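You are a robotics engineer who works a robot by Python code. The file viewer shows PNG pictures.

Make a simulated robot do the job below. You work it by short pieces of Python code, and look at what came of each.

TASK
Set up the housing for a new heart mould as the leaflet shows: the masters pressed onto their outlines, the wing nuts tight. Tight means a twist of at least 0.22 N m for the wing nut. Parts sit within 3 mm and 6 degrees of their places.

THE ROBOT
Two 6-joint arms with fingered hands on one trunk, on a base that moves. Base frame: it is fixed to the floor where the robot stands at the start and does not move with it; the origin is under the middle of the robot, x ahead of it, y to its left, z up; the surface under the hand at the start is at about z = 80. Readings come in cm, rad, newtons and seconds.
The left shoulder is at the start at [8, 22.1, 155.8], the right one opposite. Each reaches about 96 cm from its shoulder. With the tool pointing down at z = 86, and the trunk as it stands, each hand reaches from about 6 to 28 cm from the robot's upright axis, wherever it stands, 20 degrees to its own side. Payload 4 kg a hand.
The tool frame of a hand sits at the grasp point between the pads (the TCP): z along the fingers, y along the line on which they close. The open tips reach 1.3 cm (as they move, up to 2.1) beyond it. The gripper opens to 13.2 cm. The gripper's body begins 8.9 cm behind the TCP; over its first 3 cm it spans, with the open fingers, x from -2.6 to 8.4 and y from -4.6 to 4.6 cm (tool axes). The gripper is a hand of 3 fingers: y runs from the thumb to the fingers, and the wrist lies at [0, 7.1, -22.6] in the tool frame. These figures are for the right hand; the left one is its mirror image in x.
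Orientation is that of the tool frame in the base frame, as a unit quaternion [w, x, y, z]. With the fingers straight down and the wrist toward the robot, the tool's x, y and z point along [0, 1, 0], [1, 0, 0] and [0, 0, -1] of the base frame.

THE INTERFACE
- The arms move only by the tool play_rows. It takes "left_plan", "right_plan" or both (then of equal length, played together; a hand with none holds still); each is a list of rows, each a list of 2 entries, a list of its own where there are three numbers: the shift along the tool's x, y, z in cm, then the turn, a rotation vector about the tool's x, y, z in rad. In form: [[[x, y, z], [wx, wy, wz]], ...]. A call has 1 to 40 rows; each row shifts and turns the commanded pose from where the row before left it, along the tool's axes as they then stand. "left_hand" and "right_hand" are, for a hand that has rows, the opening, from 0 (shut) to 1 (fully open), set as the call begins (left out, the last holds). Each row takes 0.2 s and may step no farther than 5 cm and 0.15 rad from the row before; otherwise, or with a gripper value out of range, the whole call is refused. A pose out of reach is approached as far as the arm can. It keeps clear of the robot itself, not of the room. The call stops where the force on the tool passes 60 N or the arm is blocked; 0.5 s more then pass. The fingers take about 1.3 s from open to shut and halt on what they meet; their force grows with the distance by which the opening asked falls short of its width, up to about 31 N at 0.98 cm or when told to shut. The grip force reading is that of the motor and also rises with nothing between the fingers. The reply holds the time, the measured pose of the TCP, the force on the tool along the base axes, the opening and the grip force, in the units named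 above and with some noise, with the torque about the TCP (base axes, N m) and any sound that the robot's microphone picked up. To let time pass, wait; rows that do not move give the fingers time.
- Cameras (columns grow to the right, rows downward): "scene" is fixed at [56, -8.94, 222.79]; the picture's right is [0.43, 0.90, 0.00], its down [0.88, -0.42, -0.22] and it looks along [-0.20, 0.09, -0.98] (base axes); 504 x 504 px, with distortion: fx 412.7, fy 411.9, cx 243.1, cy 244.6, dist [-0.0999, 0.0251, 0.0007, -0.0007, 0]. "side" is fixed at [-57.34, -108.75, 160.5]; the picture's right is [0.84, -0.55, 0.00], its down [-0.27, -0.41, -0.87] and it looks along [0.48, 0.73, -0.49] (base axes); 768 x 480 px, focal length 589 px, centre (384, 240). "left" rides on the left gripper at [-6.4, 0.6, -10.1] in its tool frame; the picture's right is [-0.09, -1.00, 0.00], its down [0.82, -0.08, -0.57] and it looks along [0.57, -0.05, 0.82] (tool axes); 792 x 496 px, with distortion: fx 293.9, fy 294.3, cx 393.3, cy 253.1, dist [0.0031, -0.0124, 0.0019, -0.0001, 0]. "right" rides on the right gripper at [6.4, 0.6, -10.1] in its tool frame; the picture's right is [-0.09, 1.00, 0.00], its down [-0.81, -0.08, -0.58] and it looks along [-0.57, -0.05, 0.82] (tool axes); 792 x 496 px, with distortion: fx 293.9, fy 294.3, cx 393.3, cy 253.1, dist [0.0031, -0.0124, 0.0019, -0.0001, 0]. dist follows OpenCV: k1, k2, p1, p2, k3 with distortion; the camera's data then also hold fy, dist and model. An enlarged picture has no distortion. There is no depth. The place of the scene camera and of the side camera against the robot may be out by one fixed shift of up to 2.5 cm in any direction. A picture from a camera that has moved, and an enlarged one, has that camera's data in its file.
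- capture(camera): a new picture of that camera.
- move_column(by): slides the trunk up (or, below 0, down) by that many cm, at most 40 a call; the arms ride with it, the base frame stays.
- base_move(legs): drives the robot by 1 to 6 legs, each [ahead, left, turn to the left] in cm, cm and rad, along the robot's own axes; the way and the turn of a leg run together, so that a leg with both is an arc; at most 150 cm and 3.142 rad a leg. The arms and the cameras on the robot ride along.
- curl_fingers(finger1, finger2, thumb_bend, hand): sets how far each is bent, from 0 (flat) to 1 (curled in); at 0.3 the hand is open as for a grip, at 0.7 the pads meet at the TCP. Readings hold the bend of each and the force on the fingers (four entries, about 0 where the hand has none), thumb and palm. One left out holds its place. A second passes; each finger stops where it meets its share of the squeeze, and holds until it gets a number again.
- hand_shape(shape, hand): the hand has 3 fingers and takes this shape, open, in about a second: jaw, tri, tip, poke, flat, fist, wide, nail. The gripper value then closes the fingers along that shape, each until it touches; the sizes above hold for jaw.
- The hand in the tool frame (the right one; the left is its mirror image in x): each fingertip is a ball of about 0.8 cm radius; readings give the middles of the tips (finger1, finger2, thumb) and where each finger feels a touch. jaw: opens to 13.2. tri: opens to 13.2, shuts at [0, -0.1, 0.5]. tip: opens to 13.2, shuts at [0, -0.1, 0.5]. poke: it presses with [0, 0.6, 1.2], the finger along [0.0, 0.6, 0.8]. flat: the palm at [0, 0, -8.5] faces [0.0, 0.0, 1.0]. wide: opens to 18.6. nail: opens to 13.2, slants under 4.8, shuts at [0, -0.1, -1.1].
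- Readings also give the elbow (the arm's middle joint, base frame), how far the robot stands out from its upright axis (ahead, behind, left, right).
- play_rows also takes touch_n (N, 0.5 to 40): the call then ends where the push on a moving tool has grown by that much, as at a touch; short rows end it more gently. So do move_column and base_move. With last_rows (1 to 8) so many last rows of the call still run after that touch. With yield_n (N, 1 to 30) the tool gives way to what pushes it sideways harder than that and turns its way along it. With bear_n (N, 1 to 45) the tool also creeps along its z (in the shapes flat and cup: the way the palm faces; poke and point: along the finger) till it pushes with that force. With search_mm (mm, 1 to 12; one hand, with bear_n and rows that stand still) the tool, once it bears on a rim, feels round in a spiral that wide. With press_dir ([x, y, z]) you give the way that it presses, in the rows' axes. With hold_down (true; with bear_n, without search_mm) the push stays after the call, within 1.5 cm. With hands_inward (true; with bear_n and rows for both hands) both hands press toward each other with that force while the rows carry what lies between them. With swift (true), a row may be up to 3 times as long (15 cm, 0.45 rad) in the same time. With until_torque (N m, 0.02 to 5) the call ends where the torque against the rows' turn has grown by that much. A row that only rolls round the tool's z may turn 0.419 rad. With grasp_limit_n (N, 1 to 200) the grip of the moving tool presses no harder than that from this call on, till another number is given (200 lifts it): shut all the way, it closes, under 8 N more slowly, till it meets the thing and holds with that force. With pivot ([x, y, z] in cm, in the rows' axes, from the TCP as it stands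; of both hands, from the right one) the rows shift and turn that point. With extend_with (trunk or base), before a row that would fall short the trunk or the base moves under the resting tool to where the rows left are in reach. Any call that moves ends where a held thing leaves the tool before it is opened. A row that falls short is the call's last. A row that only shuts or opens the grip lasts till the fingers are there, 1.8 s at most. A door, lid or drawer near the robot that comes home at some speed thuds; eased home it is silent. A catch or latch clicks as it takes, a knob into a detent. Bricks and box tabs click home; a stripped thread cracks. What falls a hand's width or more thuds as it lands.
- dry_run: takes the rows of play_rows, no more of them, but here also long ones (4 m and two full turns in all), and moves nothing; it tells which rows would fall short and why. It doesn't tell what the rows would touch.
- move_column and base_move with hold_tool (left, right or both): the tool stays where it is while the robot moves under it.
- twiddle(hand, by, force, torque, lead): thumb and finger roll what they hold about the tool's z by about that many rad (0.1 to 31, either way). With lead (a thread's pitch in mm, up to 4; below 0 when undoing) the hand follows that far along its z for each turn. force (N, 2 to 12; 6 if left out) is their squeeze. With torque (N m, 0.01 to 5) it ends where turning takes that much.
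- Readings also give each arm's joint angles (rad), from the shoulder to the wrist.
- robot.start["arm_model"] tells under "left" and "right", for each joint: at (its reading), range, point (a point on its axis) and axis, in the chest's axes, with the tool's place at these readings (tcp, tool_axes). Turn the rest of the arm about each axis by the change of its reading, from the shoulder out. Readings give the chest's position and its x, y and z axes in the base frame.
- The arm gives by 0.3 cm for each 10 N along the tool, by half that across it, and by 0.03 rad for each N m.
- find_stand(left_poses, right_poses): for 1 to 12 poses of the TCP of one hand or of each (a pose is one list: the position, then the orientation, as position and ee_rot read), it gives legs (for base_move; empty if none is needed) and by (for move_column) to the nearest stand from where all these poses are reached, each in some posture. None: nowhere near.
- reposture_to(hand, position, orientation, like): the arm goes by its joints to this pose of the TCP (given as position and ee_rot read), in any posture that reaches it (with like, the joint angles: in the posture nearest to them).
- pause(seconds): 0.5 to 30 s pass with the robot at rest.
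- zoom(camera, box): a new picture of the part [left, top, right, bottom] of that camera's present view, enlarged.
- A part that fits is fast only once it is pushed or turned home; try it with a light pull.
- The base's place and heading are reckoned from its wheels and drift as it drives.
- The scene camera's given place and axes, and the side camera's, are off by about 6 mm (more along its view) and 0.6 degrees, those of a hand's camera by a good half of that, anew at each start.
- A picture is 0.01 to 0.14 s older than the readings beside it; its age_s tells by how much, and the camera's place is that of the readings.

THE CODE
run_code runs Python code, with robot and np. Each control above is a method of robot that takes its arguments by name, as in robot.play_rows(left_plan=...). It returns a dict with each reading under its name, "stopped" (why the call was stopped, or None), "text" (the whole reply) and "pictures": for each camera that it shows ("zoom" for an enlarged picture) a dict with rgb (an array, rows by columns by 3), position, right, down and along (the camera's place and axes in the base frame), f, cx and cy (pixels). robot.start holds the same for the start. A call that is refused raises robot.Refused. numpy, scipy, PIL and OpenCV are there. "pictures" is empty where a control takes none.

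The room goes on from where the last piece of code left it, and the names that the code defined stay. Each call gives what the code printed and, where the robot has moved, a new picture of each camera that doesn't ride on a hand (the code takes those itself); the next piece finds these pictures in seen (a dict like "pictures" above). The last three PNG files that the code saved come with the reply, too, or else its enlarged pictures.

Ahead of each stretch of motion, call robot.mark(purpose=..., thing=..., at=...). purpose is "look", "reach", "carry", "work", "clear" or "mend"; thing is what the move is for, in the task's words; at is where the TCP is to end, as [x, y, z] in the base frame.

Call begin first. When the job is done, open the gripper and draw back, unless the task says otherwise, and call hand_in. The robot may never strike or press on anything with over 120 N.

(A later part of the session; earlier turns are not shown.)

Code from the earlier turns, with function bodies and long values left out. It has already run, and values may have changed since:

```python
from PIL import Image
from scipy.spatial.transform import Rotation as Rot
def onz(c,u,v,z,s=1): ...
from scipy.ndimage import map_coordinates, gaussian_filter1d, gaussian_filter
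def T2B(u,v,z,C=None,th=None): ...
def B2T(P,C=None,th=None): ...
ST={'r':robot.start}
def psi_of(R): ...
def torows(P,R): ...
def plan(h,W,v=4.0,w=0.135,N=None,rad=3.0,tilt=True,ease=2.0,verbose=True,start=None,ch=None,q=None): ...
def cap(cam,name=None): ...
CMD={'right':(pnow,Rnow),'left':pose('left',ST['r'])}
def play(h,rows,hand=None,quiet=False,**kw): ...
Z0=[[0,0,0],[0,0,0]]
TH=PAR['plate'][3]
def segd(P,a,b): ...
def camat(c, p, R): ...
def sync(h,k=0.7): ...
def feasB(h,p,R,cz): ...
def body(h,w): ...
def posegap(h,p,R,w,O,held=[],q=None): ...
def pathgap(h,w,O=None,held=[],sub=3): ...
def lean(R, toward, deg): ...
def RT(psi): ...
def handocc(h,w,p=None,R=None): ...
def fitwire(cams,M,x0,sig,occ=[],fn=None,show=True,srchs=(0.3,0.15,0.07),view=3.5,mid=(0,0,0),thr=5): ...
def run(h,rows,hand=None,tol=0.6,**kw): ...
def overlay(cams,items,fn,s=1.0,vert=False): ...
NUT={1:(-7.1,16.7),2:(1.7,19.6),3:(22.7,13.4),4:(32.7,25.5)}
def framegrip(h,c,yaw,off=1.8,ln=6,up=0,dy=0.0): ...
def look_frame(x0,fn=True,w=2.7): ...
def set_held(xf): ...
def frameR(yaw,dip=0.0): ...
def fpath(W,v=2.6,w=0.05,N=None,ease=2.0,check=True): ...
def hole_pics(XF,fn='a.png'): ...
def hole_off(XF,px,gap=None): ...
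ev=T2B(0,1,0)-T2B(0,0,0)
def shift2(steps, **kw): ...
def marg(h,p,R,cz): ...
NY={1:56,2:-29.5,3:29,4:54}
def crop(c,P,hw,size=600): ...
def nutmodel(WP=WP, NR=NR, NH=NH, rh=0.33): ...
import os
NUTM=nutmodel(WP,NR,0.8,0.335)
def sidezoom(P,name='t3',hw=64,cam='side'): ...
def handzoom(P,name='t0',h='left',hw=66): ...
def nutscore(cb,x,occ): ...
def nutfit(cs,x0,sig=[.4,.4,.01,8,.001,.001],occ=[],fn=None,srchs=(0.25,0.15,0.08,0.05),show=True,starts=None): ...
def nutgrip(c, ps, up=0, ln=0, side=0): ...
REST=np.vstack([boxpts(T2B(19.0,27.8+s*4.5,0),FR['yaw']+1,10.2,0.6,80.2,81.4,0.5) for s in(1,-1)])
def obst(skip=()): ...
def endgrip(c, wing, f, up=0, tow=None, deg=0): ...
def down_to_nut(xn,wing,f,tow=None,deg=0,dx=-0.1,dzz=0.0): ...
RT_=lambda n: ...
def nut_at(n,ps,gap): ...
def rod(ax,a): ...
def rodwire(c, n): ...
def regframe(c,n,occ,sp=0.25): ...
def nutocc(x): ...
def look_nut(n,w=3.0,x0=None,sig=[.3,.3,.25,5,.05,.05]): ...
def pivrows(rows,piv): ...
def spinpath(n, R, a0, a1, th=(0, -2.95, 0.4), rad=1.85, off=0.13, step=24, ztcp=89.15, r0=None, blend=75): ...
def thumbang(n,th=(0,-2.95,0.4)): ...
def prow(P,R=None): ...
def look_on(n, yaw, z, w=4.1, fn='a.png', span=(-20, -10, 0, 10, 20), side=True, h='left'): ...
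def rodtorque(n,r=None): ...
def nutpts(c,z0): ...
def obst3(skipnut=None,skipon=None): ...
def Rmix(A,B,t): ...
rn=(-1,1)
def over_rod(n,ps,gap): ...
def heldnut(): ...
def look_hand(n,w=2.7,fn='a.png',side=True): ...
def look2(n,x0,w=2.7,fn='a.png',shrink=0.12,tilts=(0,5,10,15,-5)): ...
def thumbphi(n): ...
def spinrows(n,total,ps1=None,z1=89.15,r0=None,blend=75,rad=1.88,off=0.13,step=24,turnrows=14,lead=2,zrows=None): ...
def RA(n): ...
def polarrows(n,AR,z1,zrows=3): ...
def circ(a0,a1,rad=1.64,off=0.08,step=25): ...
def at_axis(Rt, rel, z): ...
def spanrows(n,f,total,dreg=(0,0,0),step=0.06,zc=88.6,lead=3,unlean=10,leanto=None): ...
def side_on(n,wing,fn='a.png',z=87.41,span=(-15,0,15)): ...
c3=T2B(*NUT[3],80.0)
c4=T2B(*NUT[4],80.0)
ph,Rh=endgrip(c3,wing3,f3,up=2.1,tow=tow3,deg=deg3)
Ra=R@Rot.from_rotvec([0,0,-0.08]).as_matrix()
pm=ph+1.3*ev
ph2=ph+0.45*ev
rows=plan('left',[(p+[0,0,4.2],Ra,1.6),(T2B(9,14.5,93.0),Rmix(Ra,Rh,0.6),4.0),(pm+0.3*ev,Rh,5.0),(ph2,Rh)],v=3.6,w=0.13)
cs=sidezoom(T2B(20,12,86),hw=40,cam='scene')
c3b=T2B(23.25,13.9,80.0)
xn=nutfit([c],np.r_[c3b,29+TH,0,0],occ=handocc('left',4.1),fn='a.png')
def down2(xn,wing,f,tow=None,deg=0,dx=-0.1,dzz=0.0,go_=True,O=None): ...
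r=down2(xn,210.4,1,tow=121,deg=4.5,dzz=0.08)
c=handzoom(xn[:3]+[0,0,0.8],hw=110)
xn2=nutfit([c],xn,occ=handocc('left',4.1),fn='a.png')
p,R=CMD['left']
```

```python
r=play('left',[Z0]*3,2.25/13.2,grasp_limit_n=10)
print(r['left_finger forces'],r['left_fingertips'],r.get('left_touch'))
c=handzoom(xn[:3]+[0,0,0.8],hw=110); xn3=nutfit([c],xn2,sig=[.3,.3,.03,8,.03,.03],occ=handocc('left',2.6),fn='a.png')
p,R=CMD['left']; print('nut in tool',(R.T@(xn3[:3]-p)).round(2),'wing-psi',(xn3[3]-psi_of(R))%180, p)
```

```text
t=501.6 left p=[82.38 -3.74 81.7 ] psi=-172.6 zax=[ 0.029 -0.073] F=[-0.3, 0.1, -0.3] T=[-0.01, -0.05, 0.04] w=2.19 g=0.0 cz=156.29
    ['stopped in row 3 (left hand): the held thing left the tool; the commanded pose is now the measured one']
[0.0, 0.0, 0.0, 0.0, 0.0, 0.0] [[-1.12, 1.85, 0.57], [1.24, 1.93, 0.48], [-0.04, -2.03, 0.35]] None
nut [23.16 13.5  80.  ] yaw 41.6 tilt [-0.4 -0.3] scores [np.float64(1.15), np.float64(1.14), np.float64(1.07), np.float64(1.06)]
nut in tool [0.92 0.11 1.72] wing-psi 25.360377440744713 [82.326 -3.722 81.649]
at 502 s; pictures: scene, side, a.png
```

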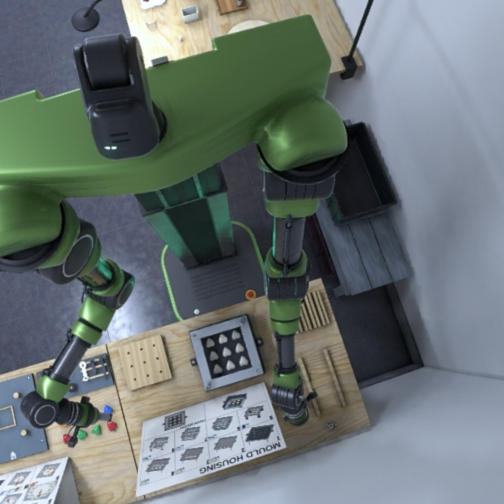

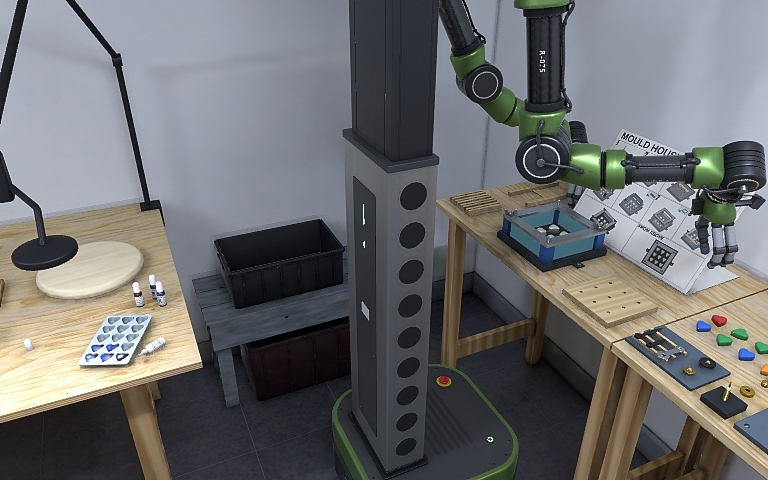

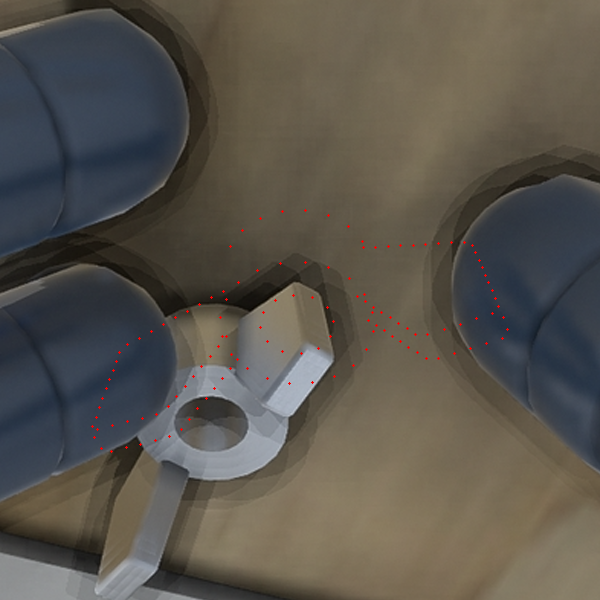

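```python
p,R=CMD['left']; g=p+R@np.array([2.0,0.8,1.7]); g[2]=80
c=handzoom(g+[0,0,0.8],hw=110); xn=nutfit([c],np.r_[g,psi_of(R)+62,0,0],sig=[.6,.6,.01,15,.001,.001],occ=handocc('left',2.2),fn='a.png',starts=[[a,b,0,y,0,0] for a in(-.3,0,.3) for b in(-.3,0,.3) for y in(-8,8)])
print('nut in tool',(R.T@(xn[:3]-p)).round(2))
c=cap('left'); Image.fromarray(c['rgb']).resize((1584,992),Image.LANCZOS).save('b.png')
c=camat(dict(c,cam='left'),CMD['left'][0]-CMD['left'][1][:,2]*0.22,CMD['left'][1])
```

```text
nut [22.8  12.14 80.  ] yaw -102.7 tilt [0. 0.] scores [np.float64(2.18), np.float64(2.18), np.float64(1.66), np.float64(1.64)]
nut in tool [2.13 0.83 1.8 ]
at 502 s; pictures: a.png, b.png
```

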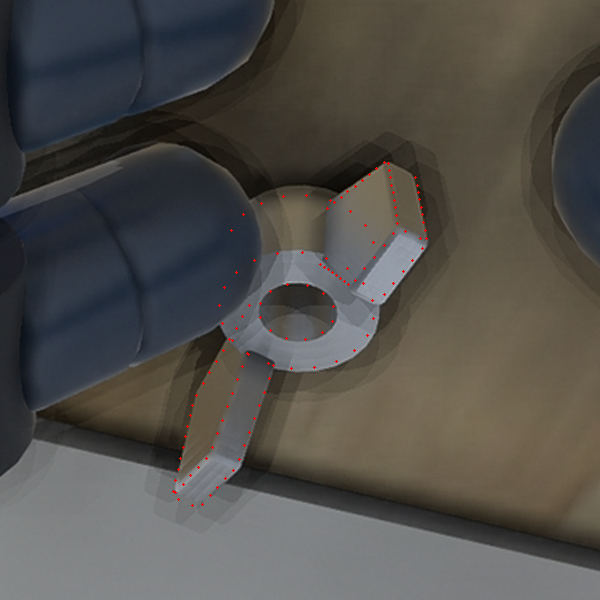

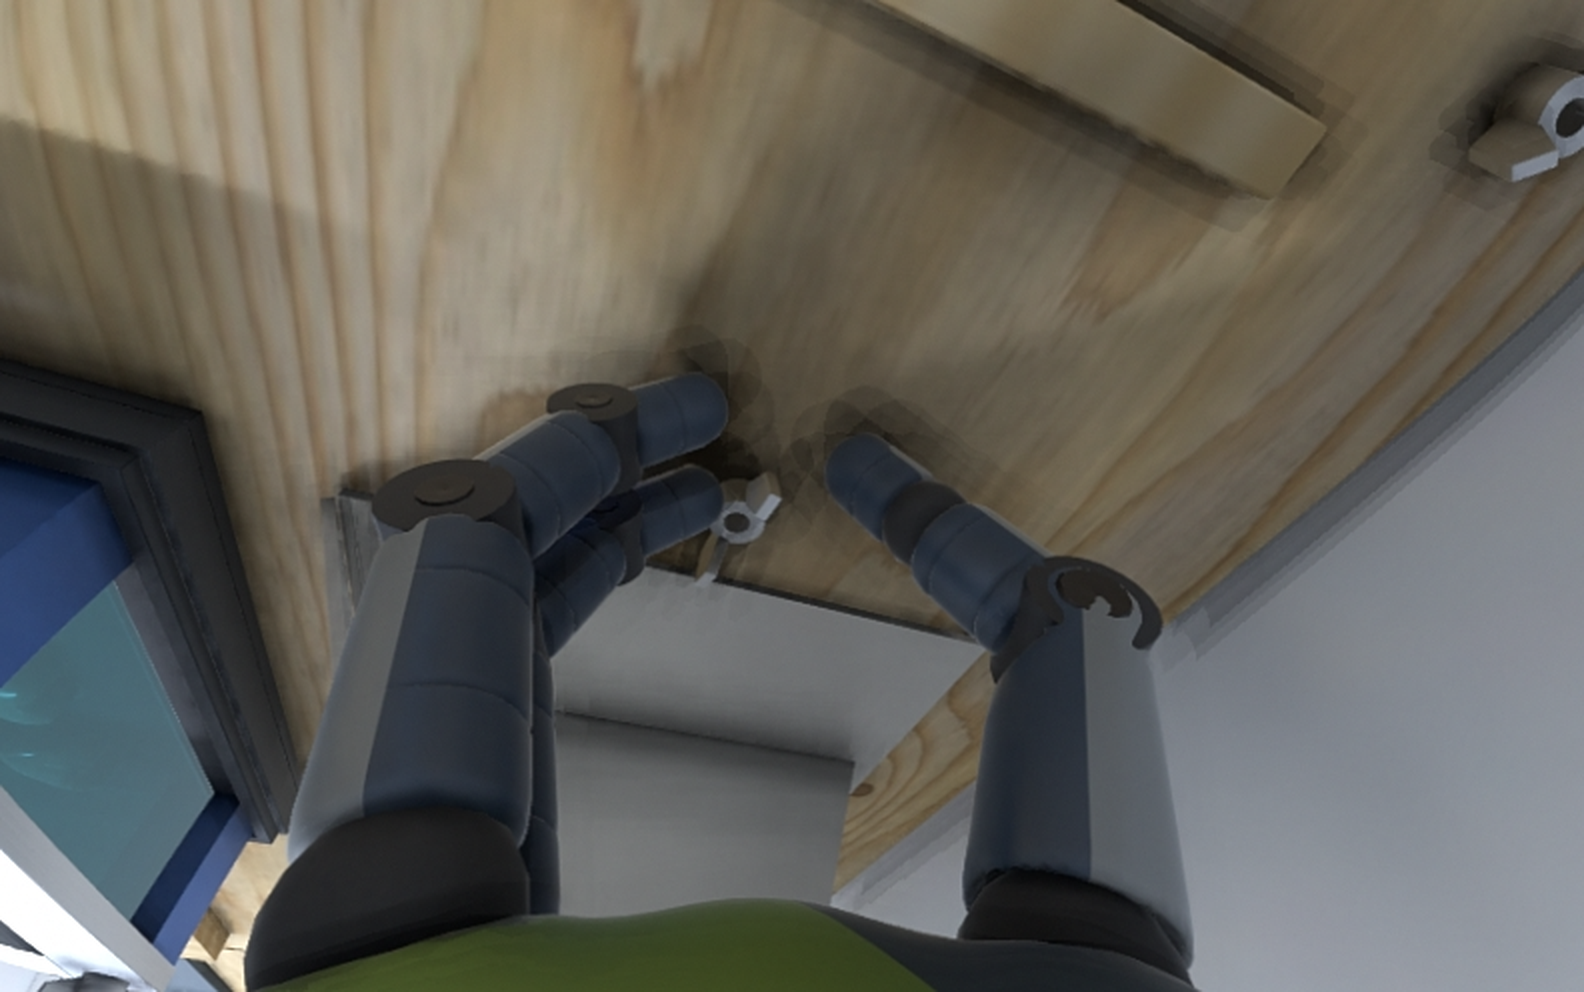

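```python
NUT[3]=tuple(B2T(xn[:3])[:2]); O=obst3(skipnut=3)
for u_,v_ in[(22.8,16),(22.8,18),(21,16),(21,17),(20,16.5),(20,17.5),(18.5,17)]:
    out=[]
    for wing,f in((257,1),(257,-1),(270,1),(245,1)):
        pg,Rg=endgrip(T2B(u_,v_,80),wing,f); g_=posegap('left',pg,Rg,4.1,O)
        out.append(f"{wing},{f}: m{marg('left',pg,Rg,156.3):.2f} leaf{g_['leaf']:.1f} rest{g_['rest']:.1f}")
    print(u_,v_,out)
p,R=CMD['left']; N3=xn[:3]-0.06*R[:,0]*[1,1,0]; FB=np.array([1.22,1.92,0.48])
for ps_ in(-164,-172):
  for deg in(4.5,7,9,11):
    Rd=lean(RT(ps_),110,deg); pd=N3+[0,0,1.75]-Rd@FB
    print(ps_,deg,round(posegap('left',pd,Rd,2.2,O)['leaf'],2),'f-1 ball z',round((pd+Rd@[-1.2,1.9,0.5])[2],2),'thumb',round((pd+Rd@[0,-2.03,0.4])[2],2))
```

```text
22.8 16 ['257,1: m-9.00 leaf-0.0 rest1.9', '257,-1: m-9.00 leaf-4.0 rest1.8', '270,1: m-9.00 leaf-1.3 rest1.8', '245,1: m0.48 leaf1.1 rest2.3']
22.8 18 ['257,1: m0.35 leaf0.3 rest0.4', '257,-1: m-9.00 leaf-3.9 rest0.4', '270,1: m-9.00 leaf-1.2 rest0.3', '245,1: m0.54 leaf1.6 rest0.7']
21 16 ['257,1: m0.52 leaf1.1 rest1.9', '257,-1: m-9.00 leaf-2.5 rest1.7', '270,1: m0.18 leaf0.3 rest1.7', '245,1: m0.65 leaf0.9 rest2.3']
21 17 ['257,1: m0.55 leaf1.6 rest1.1', '257,-1: m-9.00 leaf-2.5 rest0.9', '270,1: m0.31 leaf0.3 rest0.9', '245,1: m0.67 leaf1.8 rest1.4']
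20 16.5 ['257,1: m0.63 leaf0.9 rest1.5', '257,-1: m-9.00 leaf-1.6 rest1.3', '270,1: m0.46 leaf1.0 rest1.3', '245,1: m0.73 leaf1.2 rest1.8']
20 17.5 ['257,1: m0.65 leaf1.8 rest0.7', '257,-1: m-9.00 leaf-1.6 rest0.6', '270,1: m0.50 leaf1.2 rest0.6', '245,1: m0.75 leaf2.2 rest1.0']
18.5 17 ['257,1: m0.74 leaf1.2 rest1.0', '257,-1: m-9.00 leaf-0.3 rest0.9', '270,1: m0.62 leaf1.0 rest0.9', '245,1: m0.83 leaf1.9 rest1.4']
-164 4.5 0.95 f-1 ball z 81.54 thumb 81.76
-164 7 1.55 f-1 ball z 81.44 thumb 81.71
-164 9 1.83 f-1 ball z 81.35 thumb 81.68
-164 11 2.06 f-1 ball z 81.27 thumb 81.65
-172 4.5 0.88 f-1 ball z 81.54 thumb 81.8
-172 7 1.17 f-1 ball z 81.44 thumb 81.78
-172 9 1.44 f-1 ball z 81.36 thumb 81.77
-172 11 1.77 f-1 ball z 81.28 thumb 81.76
at 502 s; pictures: none, as the robot has not moved
```

```python
Rd=lean(RT(-164),110,6.0); N3=xn[:3]-0.06*R[:,0]*[1,1,0]
pd=N3+[0,0,1.5]-Rd@FB
P=np.array([p,p+[0,0,0.5],p+[0,0,0.85]+(pd-p)*[.2,.2,0],pd+[0,0,0.7]-(pd-p)*[.25,.25,0],pd+[0,0,0.55],pd+[0,0,0.4],pd+[0,0,0.27],pd+[0,0,0.15],pd+[0,0,0.05],pd-[0,0,0.05]])
Rs=Rot.from_matrix([Rmix(R,Rd,a) for a in(0,0,.3,.8,1,1,1,1,1,1)]); ST['path_left']=(P,Rs,None); print(pathgap('left',2.2,O),(pd-p).round(2))
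robot.mark(purpose='mend',thing='wing nut',at=pd.round(2).tolist())
r=play('left',torows(P,Rs),touch_n=2.0); print(r['left_finger forces'],r['left_fingertips'],r.get('left_touch')); sync('left')
p,R=CMD['left']; print('ball height',(p+R@FB)[2]-80)
c=handzoom(xn[:3]+[0,0,0.8],hw=110); xn2=nutfit([c],xn,sig=[.3,.3,.01,8,.02,.02],occ=handocc('left',2.2),fn='a.png')
print('nut hub top in tool',(R.T@(xn2[:3]+[0,0,1.5]-p)).round(2))
```

```text
{'leaf': (0.92, 1.3)} [ 1.24 -0.79  0.22]
t=503.8 left p=[83.6  -4.5  82.23] psi=-172.5 zax=[ 0.018 -0.103] F=[0.0, 0.3, 0.5] T=[0.02, 0.05, 0.04] w=2.22 g=0.1 cz=156.28
    ["stopped in row 8 (left hand): the force on the tool changed by as much as was asked; the commanded pose now lies on the row's line, as far along as the tool got"]
[0.0, 0.9, 0.1, 0.0, 0.1, 0.1] [[-1.12, 1.85, 0.57], [1.24, 1.93, 0.48], [-0.04, -2.03, 0.35]] [None, [0.66, 1.84, 1.4], None]
ball height 1.853610004620748
nut [22.74 12.12 80.  ] yaw -104.4 tilt [0.1 0.5] scores [np.float64(2.4), np.float64(2.37), np.float64(2.36), np.float64(2.34)]
nut hub top in tool [1.27 2.   0.84]
at 504 s; pictures: scene, side, a.png
```

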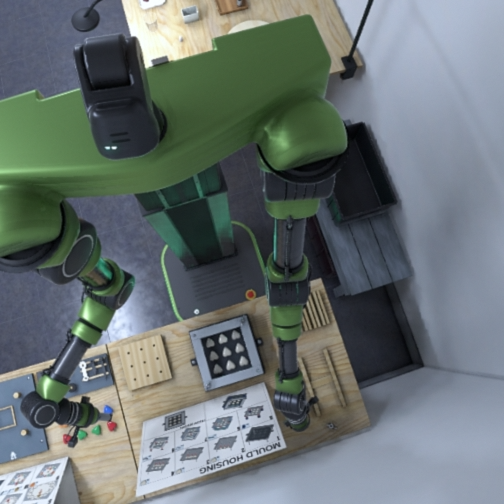

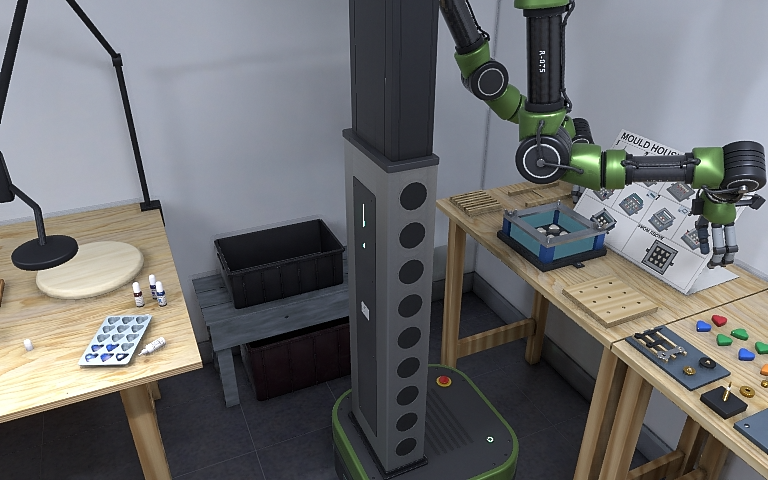

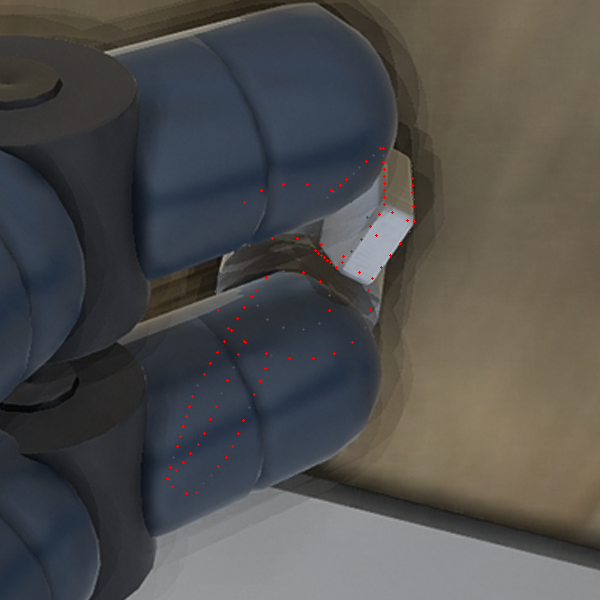

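```python
def tdir(a): return np.array([np.cos(np.radians(a+TH)),np.sin(np.radians(a+TH)),0])
p,R=CMD['left']; pb=p.copy()
rows=[Z0]+[[(R.T@(tdir(105)*s)).tolist(),[0,0,0]] for s in(0.2,0.4,0.45,0.45)]
r=play('left',rows,bear_n=2.5); print(r['left_finger forces'],r['left_fingertips'],r.get('left_touch'))
p,R=CMD['left']; print('moved',(B2T(p)-B2T(pb)).round(2),'ball height',(p+R@FB)[2]-80)
x0=xn2.copy(); x0[:2]+=(p-pb)[:2]
c=handzoom(x0[:3]+[0,0,0.8],hw=110); xn3=nutfit([c],x0,sig=[.5,.5,.05,12,.1,.1],occ=handocc('left',2.2),fn='a.png')
print('nut hub top in tool',(R.T@(xn3[:3]+[0,0,1.5]-p)).round(2))
```

```text
t=505.4 left p=[83.34 -2.96 82.07] psi=-172.6 zax=[ 0.018 -0.109] F=[0.4, -0.9, 2.2] T=[-0.05, 0.06, 0.03] w=2.22 g=0.0 cz=156.29
[0.0, 2.6, 0.1, 0.0, 0.1, 0.0] [[-1.12, 1.85, 0.57], [1.24, 1.93, 0.48], [-0.04, -2.03, 0.35]] [None, [1.55, 1.77, 1.34], None]
moved [-0.45  1.46 -0.15] ball height 1.707679343579585
nut [22.27 13.66 80.  ] yaw -105.3 tilt [-2.2  0.2] scores [np.float64(1.75), np.float64(1.75), np.float64(1.71), np.float64(1.64)]
nut hub top in tool [1.2  1.99 0.68]
at 506 s; pictures: scene, side, a.png
```

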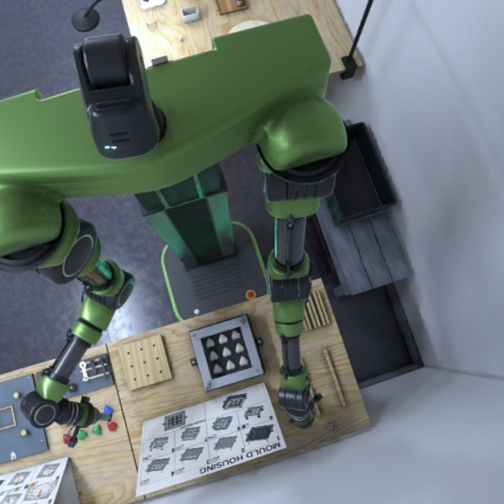

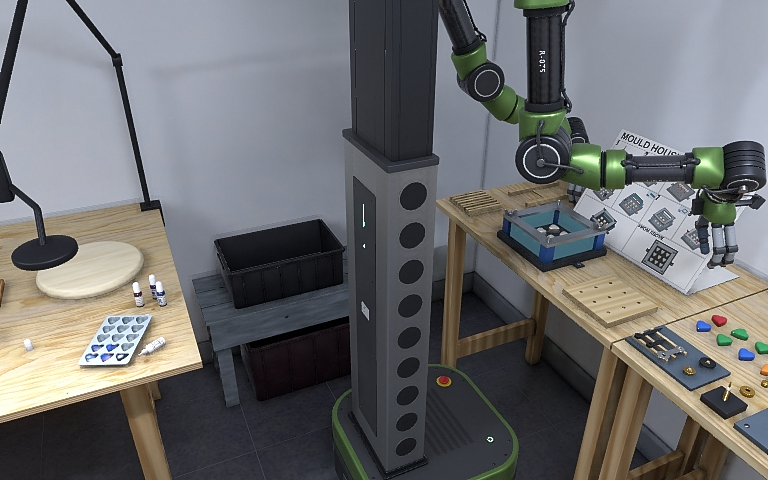

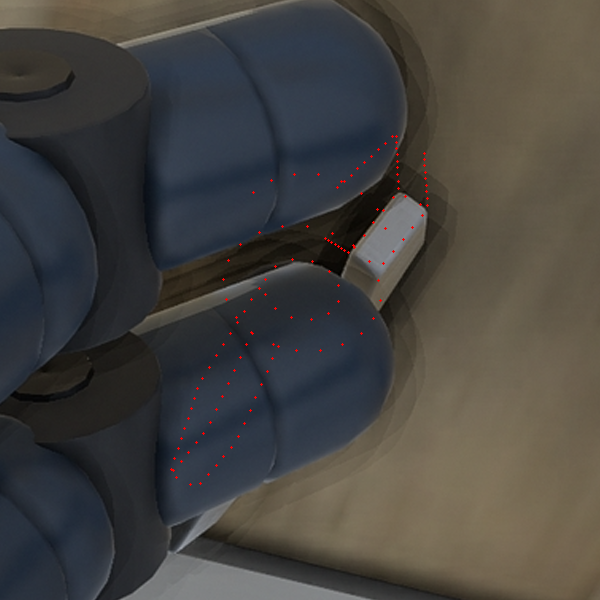

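```python
c=handzoom(x0[:3]+[0,-0.5,0.8],hw=80); Image.fromarray(c['rgb']).resize((1584,992),Image.LANCZOS).save('b.png')
occ=[(a,b,r_-0.08) for a,b,r_ in handocc('left',2.2)]
cb=crop(c,x0[:3]+[0,-0.5,0.8],2.6); cb=[dict(cb,rgb=gaussian_filter(cb['rgb'],(1.5,1.5,0)))]
res=[]
yaw0=xn2[3]; wd=np.array([np.cos(np.radians(yaw0)),np.sin(np.radians(yaw0)),0]); nd=np.cross([0,0,1.],wd)
for ta in(-50,-35,-20,0,20,35,50):
  for tb in(-30,-15,0,15,30):
    for s in(0.2,0.8,1.4):
        rv=wd*np.radians(ta)+nd*np.radians(tb); Rr=Rot.from_rotvec(rv).as_matrix(); z=Rr[:,2]
        xx=np.r_[xn2[:2]+tdir(105)[:2]*s,80+0.68*np.sqrt(1-z[2]**2),yaw0,rv[:2]]
        try:
            x=fitwire(cb,NUTM,xx,[.4,.4,.05,12,.2,.2],occ=occ,srchs=(0.3,0.15,0.08),thr=2.5,show=False); res.append((nutscore(cb,x,occ),x))
        except Exception as e: pass
res.sort(key=lambda a:-a[0]); ims=[]
for s,x in res[:6]:
    print(round(s,2),B2T(x[:3]).round(2),round(x[3]-TH,1),np.degrees(x[4:]).round(0)); overlay([cb[0]],[(NUTM,x)],'tmp_.png'); ims.append(np.array(Image.open('tmp_.png')))
os.remove('tmp_.png'); Image.fromarray(np.vstack([np.hstack(ims[:3]),np.hstack(ims[3:])])).save('a.png')
```

```text
2.83 [22.54 12.89 80.58] -104.6 [  8. -58.]
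2.67 [22.68 12.45 80.48] -105.1 [-41. -10.]
2.62 [22.64 12.42 80.42] -104.4 [ -1. -39.]
2.34 [22.56 12.4  80.28] -101.8 [  5. -21.]
2.33 [22.74 12.6  80.58] -102.8 [-45. -23.]
2.32 [22.61 12.88 80.23] -102.0 [ -5. -16.]
at 506 s; pictures: b.png, a.png
```

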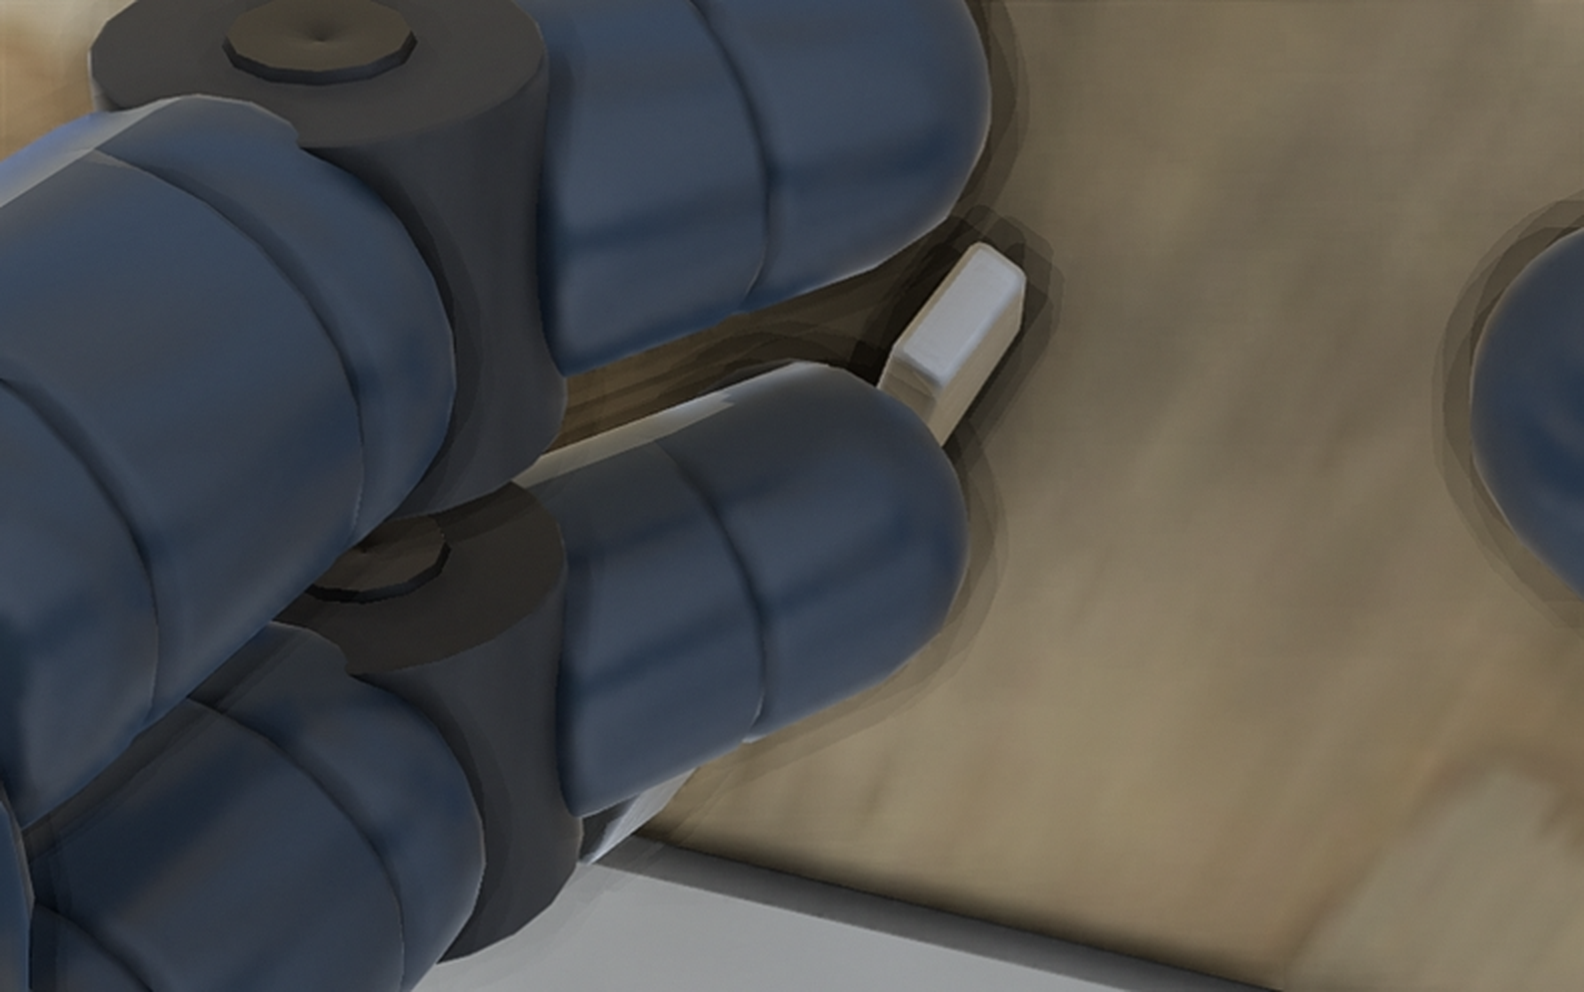

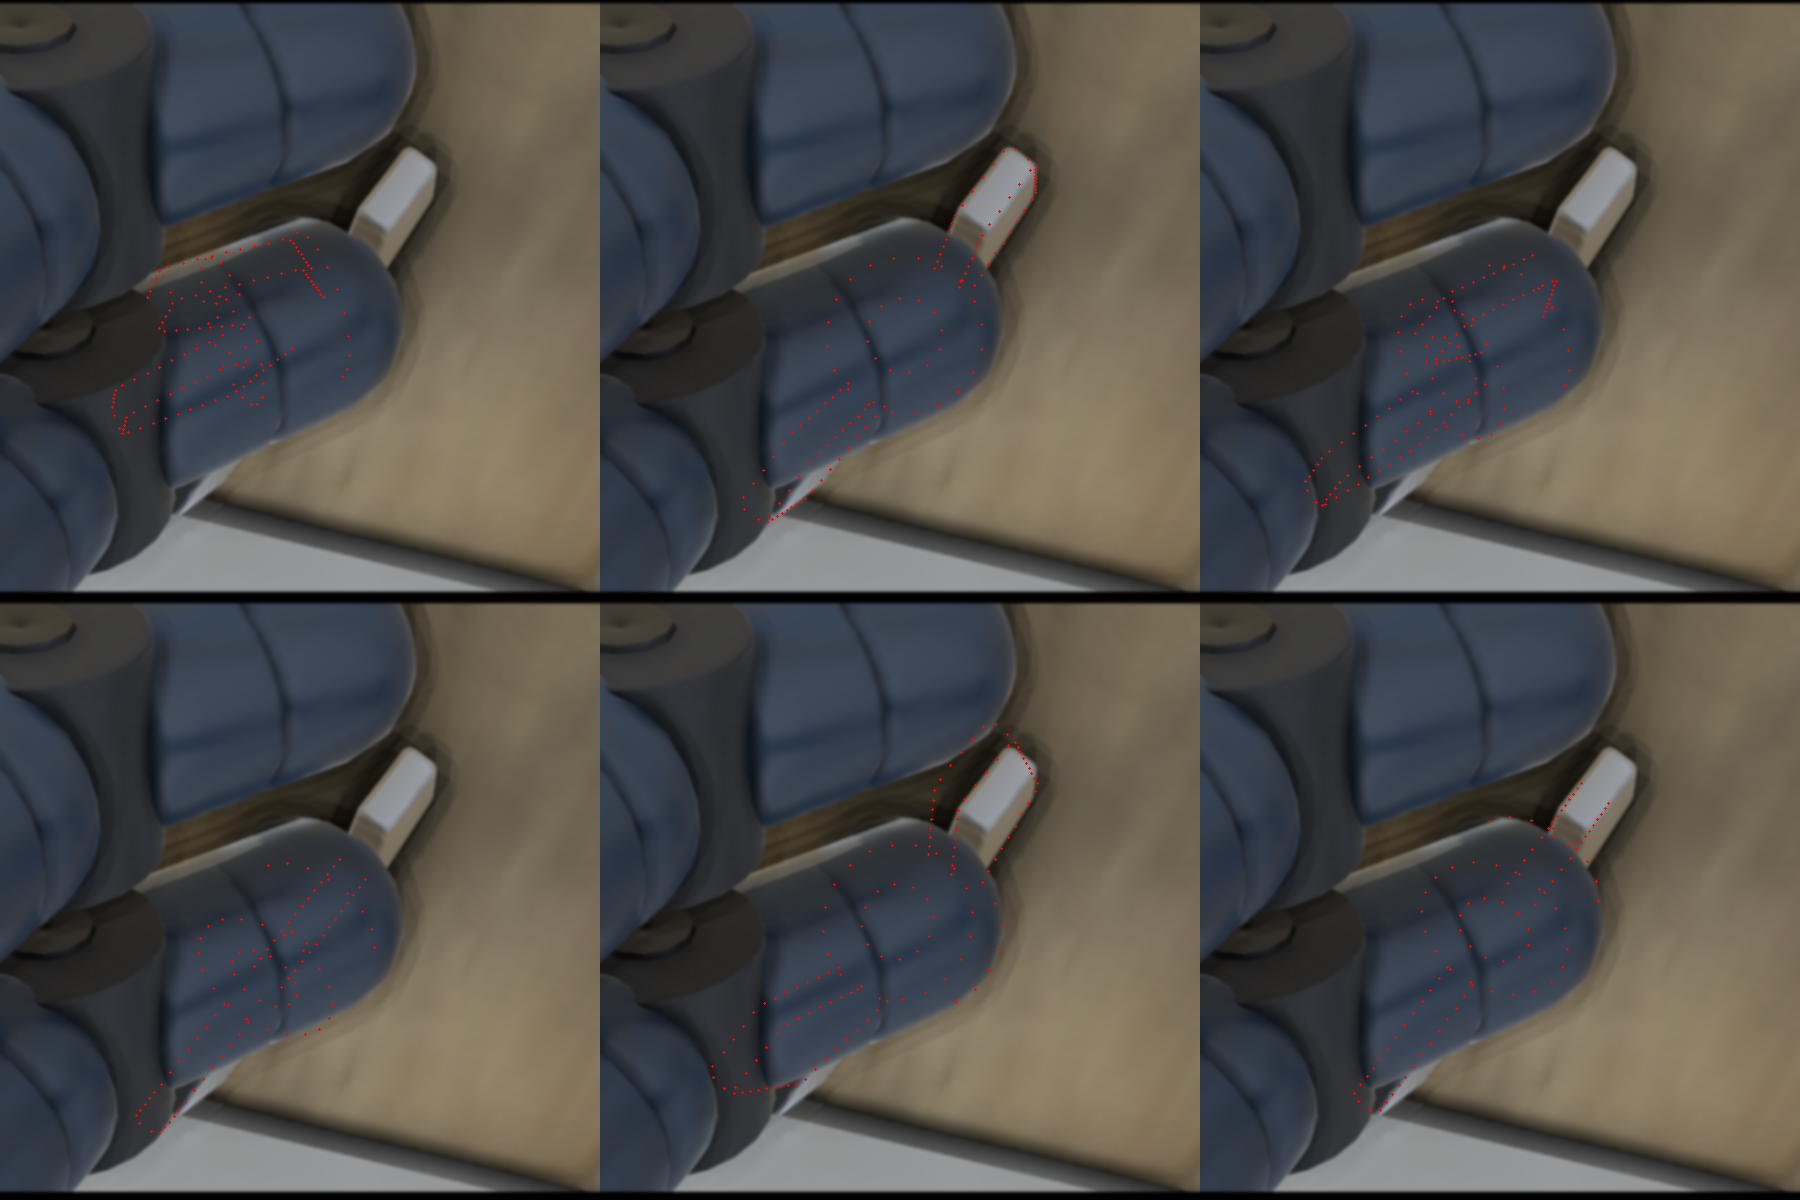

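```python
p,R=CMD['left']; c=handzoom(T2B(24,9.8,80.2),hw=130); Image.fromarray(c['rgb']).save('a.png'); print(c['rgb'].shape)
im=c['rgb'].astype(float).mean(2)
for col in(420,500,580,660):
    s=gaussian_filter1d(im[:,col-3:col+4].mean(1),1); g=np.diff(s); i0=150+np.argmin(g[150:400]); i1=i0+np.argmax(g[i0:i0+25])
    print(col,i0,i1,B2T(onz(c,col,i0+.5,80.0)).round(2),B2T(onz(c,col,i1+.5,80.3)).round(2))
B=body('left',4.1); names=[f'{a}{i}' for a in('f+','f-','th') for i in range(3)]+['palm','bump','cam','arm','wrist']
for wing in(190,200,210,220):
    for deg in(6,9,12):
        pg,Rg=endgrip(T2B(22.85,12.0,80.15),wing,1,tow=wing-90,deg=deg); Qt=(O['leaf']-pg)@Rg
        print(wing,deg,'m%.2f'%marg('left',pg,Rg,156.3),{n:round(float((segd(Qt,a,b)-r_).min()),1) for n,(a,b,r_) in zip(names,B) if (segd(Qt,a,b)-r_).min()<2})
```

```text
(498, 792, 3)
420 258 270 [24.55  9.5  80.  ] [24.58  9.49 80.3 ]
500 266 289 [26.16  9.87 80.  ] [26.29  9.53 80.3 ]
580 297 308 [28.1   9.57 80.  ] [28.08  9.57 80.3 ]
660 314 328 [29.96  9.69 80.  ] [29.97  9.59 80.3 ]
190 6 m0.04 {'f+0': 1.3, 'f+1': 1.5, 'f+2': 1.4, 'palm': 0.8, 'bump': -0.7, 'arm': 0.6}
190 9 m-0.08 {'f+0': 1.3, 'f+1': 1.7, 'f+2': 1.6, 'palm': 1.5, 'bump': -0.1, 'arm': 1.4}
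190 12 m-0.21 {'f+0': 1.3, 'f+1': 1.9, 'f+2': 1.9, 'bump': 0.5}
200 6 m0.50 {'f+0': 0.9, 'f+1': 0.6, 'f+2': 0.5, 'palm': 0.5, 'bump': -0.7, 'arm': 0.4}
200 9 m0.42 {'f+0': 0.9, 'f+1': 0.8, 'f+2': 0.7, 'palm': 1.1, 'bump': -0.1, 'arm': 1.2}
200 12 m0.33 {'f+0': 0.8, 'f+1': 1.0, 'f+2': 0.9, 'palm': 1.7, 'bump': 0.4, 'arm': 1.9}
210 6 m0.76 {'f+0': 0.5, 'f+1': -0.1, 'f+2': -0.2, 'f-1': 1.9, 'f-2': 1.8, 'palm': 0.2, 'bump': -0.6, 'arm': 0.2}
210 9 m0.79 {'f+0': 0.5, 'f+1': -0.0, 'f+2': -0.1, 'palm': 0.8, 'bump': -0.2, 'arm': 1.0}
210 12 m0.81 {'f+0': 0.5, 'f+1': 0.1, 'f+2': 0.0, 'palm': 1.3, 'bump': 0.3, 'arm': 1.7}
220 6 m0.74 {'f+0': 0.3, 'f+1': -0.1, 'f+2': -0.3, 'f-0': 1.9, 'f-1': 0.9, 'f-2': 0.8, 'palm': -0.2, 'bump': -0.5, 'arm': 0.0}
220 9 m0.78 {'f+0': 0.3, 'f+1': -0.2, 'f+2': -0.4, 'f-0': 1.8, 'f-1': 1.1, 'f-2': 1.0, 'palm': 0.4, 'bump': -0.2, 'arm': 0.7}
220 12 m0.81 {'f+0': 0.3, 'f+1': -0.3, 'f+2': -0.4, 'f-0': 1.7, 'f-1': 1.3, 'f-2': 1.2, 'palm': 0.9, 'bump': 0.2, 'arm': 1.4}
at 506 s; pictures: a.png
```

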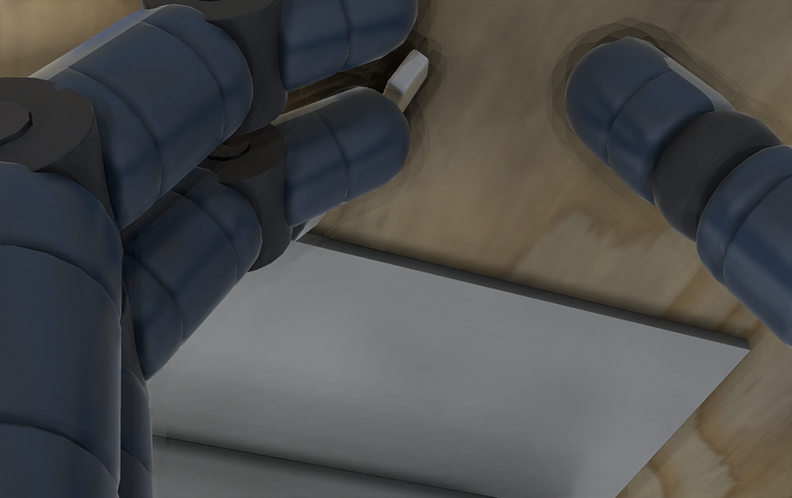

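```python
p,R=CMD['left']
st=[(0.25,0.06),(0.35,0.1),(0.35,0.15),(0.25,0.3),(0,0.6),(0,0.4)]
rows=[[(R.T@(tdir(285)*a+[0,0,b])).tolist(),[0,0,0]] for a,b in st]
robot.mark(purpose='mend',thing='wing nut',at=(p+tdir(285)*1.2+[0,0,1.6]).round(2).tolist())
r=play('left',rows); print(r['left_finger forces'],r.get('left_touch')); sync('left')
c=handzoom(xn2[:3]+[0,0,0.8],hw=100); xn=nutfit([c],xn2,sig=[.5,.5,.02,12,.02,.02],occ=handocc('left',2.2),fn='a.png')
Image.fromarray(c['rgb']).save('b.png')
```

```text
t=507.4 left p=[83.47 -4.08 83.74] psi=-172.6 zax=[ 0.02  -0.108] F=[0.1, 0.5, 0.5] T=[0.02, 0.01, 0.01] w=2.25 g=0.0 cz=156.29
[0.0, 0.0, 0.0, 0.0, 0.0, 0.0] None
nut [22.82 12.17 80.  ] yaw -102.0 tilt [0.1 1.1] scores [np.float64(2.56), np.float64(2.56), np.float64(2.55), np.float64(2.54)]
at 507 s; pictures: scene, side, a.png, b.png
```

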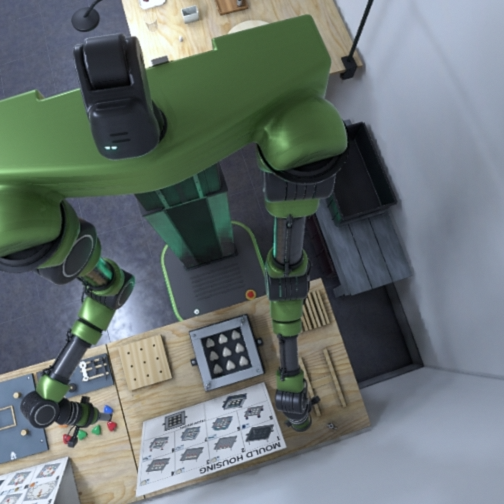

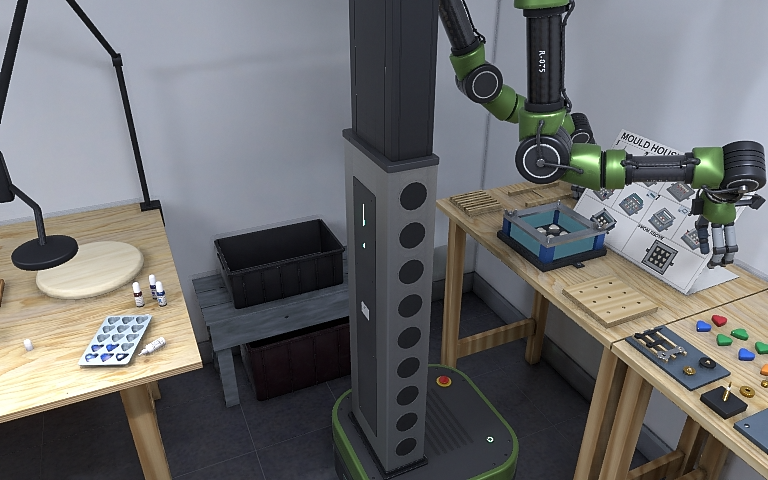

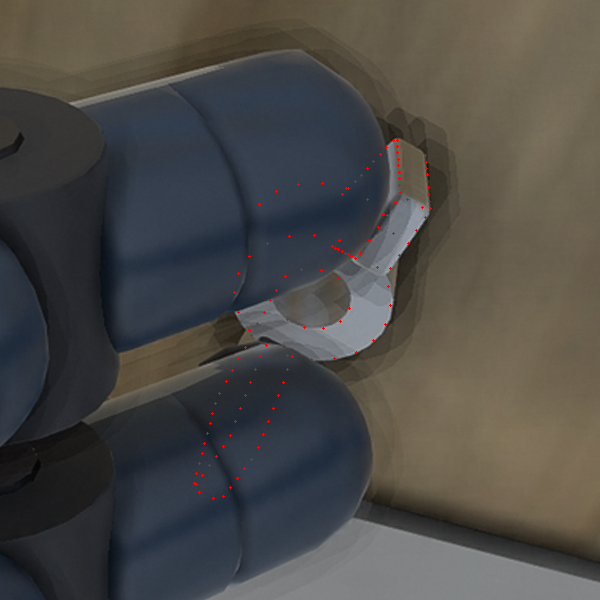

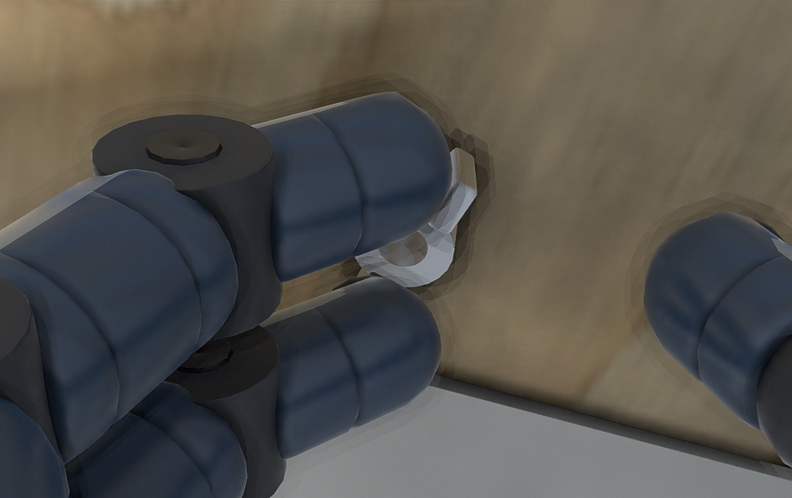

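```python
NUT[3]=tuple(B2T(xn[:3])[:2]); O=obst3(skipnut=3); O['leaf']=O['leaf']-0.2*ev
O['base']=np.array([T2B(u_,v_,z_) for z_ in(80.5,81.9) for u_,v_ in[(a,10.9) for a in np.arange(-11,11.1,0.5)]+[(10.9,a) for a in np.arange(-11,11.1,0.5)]])
A_=np.array; THW=[(A_([0,-7.5,.4]),A_([0,-7.5,-1.7]),0.85),(A_([0,-7.5,-1.7]),A_([0,-6.3,-5.2]),1.1),(A_([0,-6.3,-5.2]),A_([0,-2.6,-8.5]),1.3)]
_body=body
def body(h,w):
    L=_body(h,w)
    return L[:4]+THW+L[5:] if w>6 else L
N3=xn[:3]-0.08*CMD['left'][1][:,0]*[1,1,0]; TW=np.array([0,-7.5,0.4])
for ps_ in(-185,-190,-195,-200):
    for lv in(0,3):
        Rp=lean(lean(RT(ps_),ps_+180,1.5),ps_-90,lv); pp=N3+1.85*tdir(299)+[0,0,1.0]-Rp@TW
        print(ps_,lv,feasB('left',pp,Rp,156.3),feasB('left',pp+4.9*tdir(102),Rp,156.3),{k:round(float(v),2) for k,v in posegap('left',pp,Rp,13.2,O).items() if v<2.5},{k:round(float(v),2) for k,v in posegap('left',pp+[0,0,2],Rp,13.2,O).items() if v<2.5})
```

```text
-185 0 rel-167:0.27/j5/e1.04 rel-173:0.07/j5/e1.13 {'rods': 1.33, 'leaf': -0.16, 'frame': 0.46, 'post2': 0.09, 'walls': 1.73, 'base': -0.76} {'rods': 1.32, 'leaf': 0.08, 'frame': 0.12, 'post2': 0.22, 'walls': 1.69, 'base': 0.42}
-185 3 rel-169:0.19/j5/e1.05 rel-175:-0.02/j5/e1.13 {'rods': 1.35, 'leaf': 0.15, 'frame': 0.67, 'post2': 0.28, 'walls': 1.76, 'base': -0.79} {'rods': 1.34, 'leaf': 0.5, 'frame': 0.38, 'post2': 0.29, 'walls': 1.71, 'base': 0.48}
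-190 0 rel-174:0.06/j5/e1.05 rel180:-0.14/j5/e1.13 {'leaf': 0.07, 'frame': 1.43, 'post2': 1.31, 'base': 0.12} {'leaf': 0.4, 'frame': 1.33, 'post2': 1.47, 'base': 0.8}
-190 3 rel-175:-0.03/j5/e1.06 rel178:-0.05/j5/e1.13 {'leaf': 0.4, 'frame': 1.7, 'post2': 1.58, 'base': 0.16} {'leaf': 0.82, 'frame': 1.59, 'post2': 1.58, 'base': 0.86}
-195 0 rel180:-0.13/j5/e1.06 rel173:0.07/j5/e1.13 {'leaf': 0.33, 'post2': 2.49, 'base': 1.4} {'leaf': 0.71, 'base': 1.79}
-195 3 rel178:-0.04/j5/e1.05 rel171:0.16/j5/e1.12 {'leaf': 0.4, 'base': 1.45} {'leaf': 1.12, 'base': 1.84}
-200 0 rel173:0.08/j5/e1.05 rel166:0.27/j5/e1.12 {'leaf': 0.4} {'leaf': 1.01}
-200 3 rel171:0.17/j5/e1.04 rel165:0.35/j5/e1.11 {'leaf': 0.4} {'leaf': 1.42}
at 507 s; pictures: none, as the robot has not moved
```

```python
def body(h,w):
    if w==-1:
        L=_body(h,2.2); return L[:6]+THW+L[9:]
    L=_body(h,w)
    return L[:4]+THW+L[5:] if w>6 else L
for ps_ in(-176,-180,-183):
    for lv in(2,4):
        Rp=lean(RT(ps_),ps_-90,lv); pp=N3+[0,0,1.53]-Rp@TW
        print(ps_,lv,feasB('left',pp,Rp,156.3),feasB('left',pp+4.9*tdir(105),Rp,156.3),{k:round(float(v),2) for k,v in posegap('left',pp,Rp,-1,O).items() if v<2.5},{k:round(float(v),2) for k,v in posegap('left',pp+[0,0,1.2],Rp,-1,O).items() if v<2.5})
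p,R=CMD['left']; Rp=lean(RT(-181),90,4.0); pp=N3+[0,0,1.53]-Rp@TW
rows=plan('left',[(T2B(19.5,14.3,83.9),Rmix(R,Rp,0.6),3.0),(pp+[0,0,1.25],Rp)],v=2.5,w=0.1,tilt=False)
O['n3']=nutpts(N3,80.0); print(pathgap('left',-1,O),len(rows))
```

```text
-176 2 rel-157:0.53/j5/e1.11 rel-164:0.34/j5/e1.20 {'rods': 2.03, 'leaf': 0.46, 'frame': 0.86, 'post2': 0.54, 'base': 0.47} {'rods': 2.03, 'leaf': 0.92, 'frame': 0.49, 'post2': 0.67, 'base': 1.42}
-176 4 rel-158:0.49/j5/e1.12 rel-165:0.29/j5/e1.21 {'rods': 2.12, 'leaf': 0.46, 'frame': 0.93, 'post2': 0.63, 'base': 0.49} {'rods': 2.13, 'leaf': 0.94, 'frame': 0.57, 'post2': 0.76, 'base': 1.45}
-180 2 rel-163:0.37/j5/e1.12 rel-169:0.17/j5/e1.21 {'leaf': 1.0, 'frame': 1.28, 'post2': 1.05, 'base': 0.32} {'leaf': 1.37, 'frame': 1.01, 'post2': 1.15, 'base': 1.33}
-180 4 rel-164:0.33/j5/e1.13 rel-171:0.11/j5/e1.21 {'leaf': 1.01, 'frame': 1.41, 'post2': 1.18, 'base': 0.36} {'leaf': 1.39, 'frame': 1.14, 'post2': 1.28, 'base': 1.37}
-183 2 rel-167:0.25/j5/e1.13 rel-174:0.04/j5/e1.21 {'leaf': 1.44, 'frame': 1.75, 'post2': 1.57, 'base': 0.49} {'leaf': 1.75, 'frame': 1.53, 'post2': 1.65, 'base': 1.43}
-183 4 rel-168:0.20/j5/e1.14 rel-175:-0.02/j5/e1.21 {'leaf': 1.45, 'frame': 1.89, 'post2': 1.72, 'base': 0.54} {'leaf': 1.76, 'frame': 1.67, 'post2': 1.8, 'base': 1.48}
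left rows 6 tilt 0.0 margins [1.58 1.23 0.83 2.41 1.41 0.27] ikerr 0.01 maxdq 0.14
{'rods': (2.82, 6.0), 'leaf': (0.72, 2.3), 'frame': (1.3, 6.0), 'post2': (1.45, 6.0), 'walls': (3.55, 6.0), 'base': (1.43, 6.0), 'n3': (0.52, 4.3)} 6
at 507 s; pictures: none, as the robot has not moved
```

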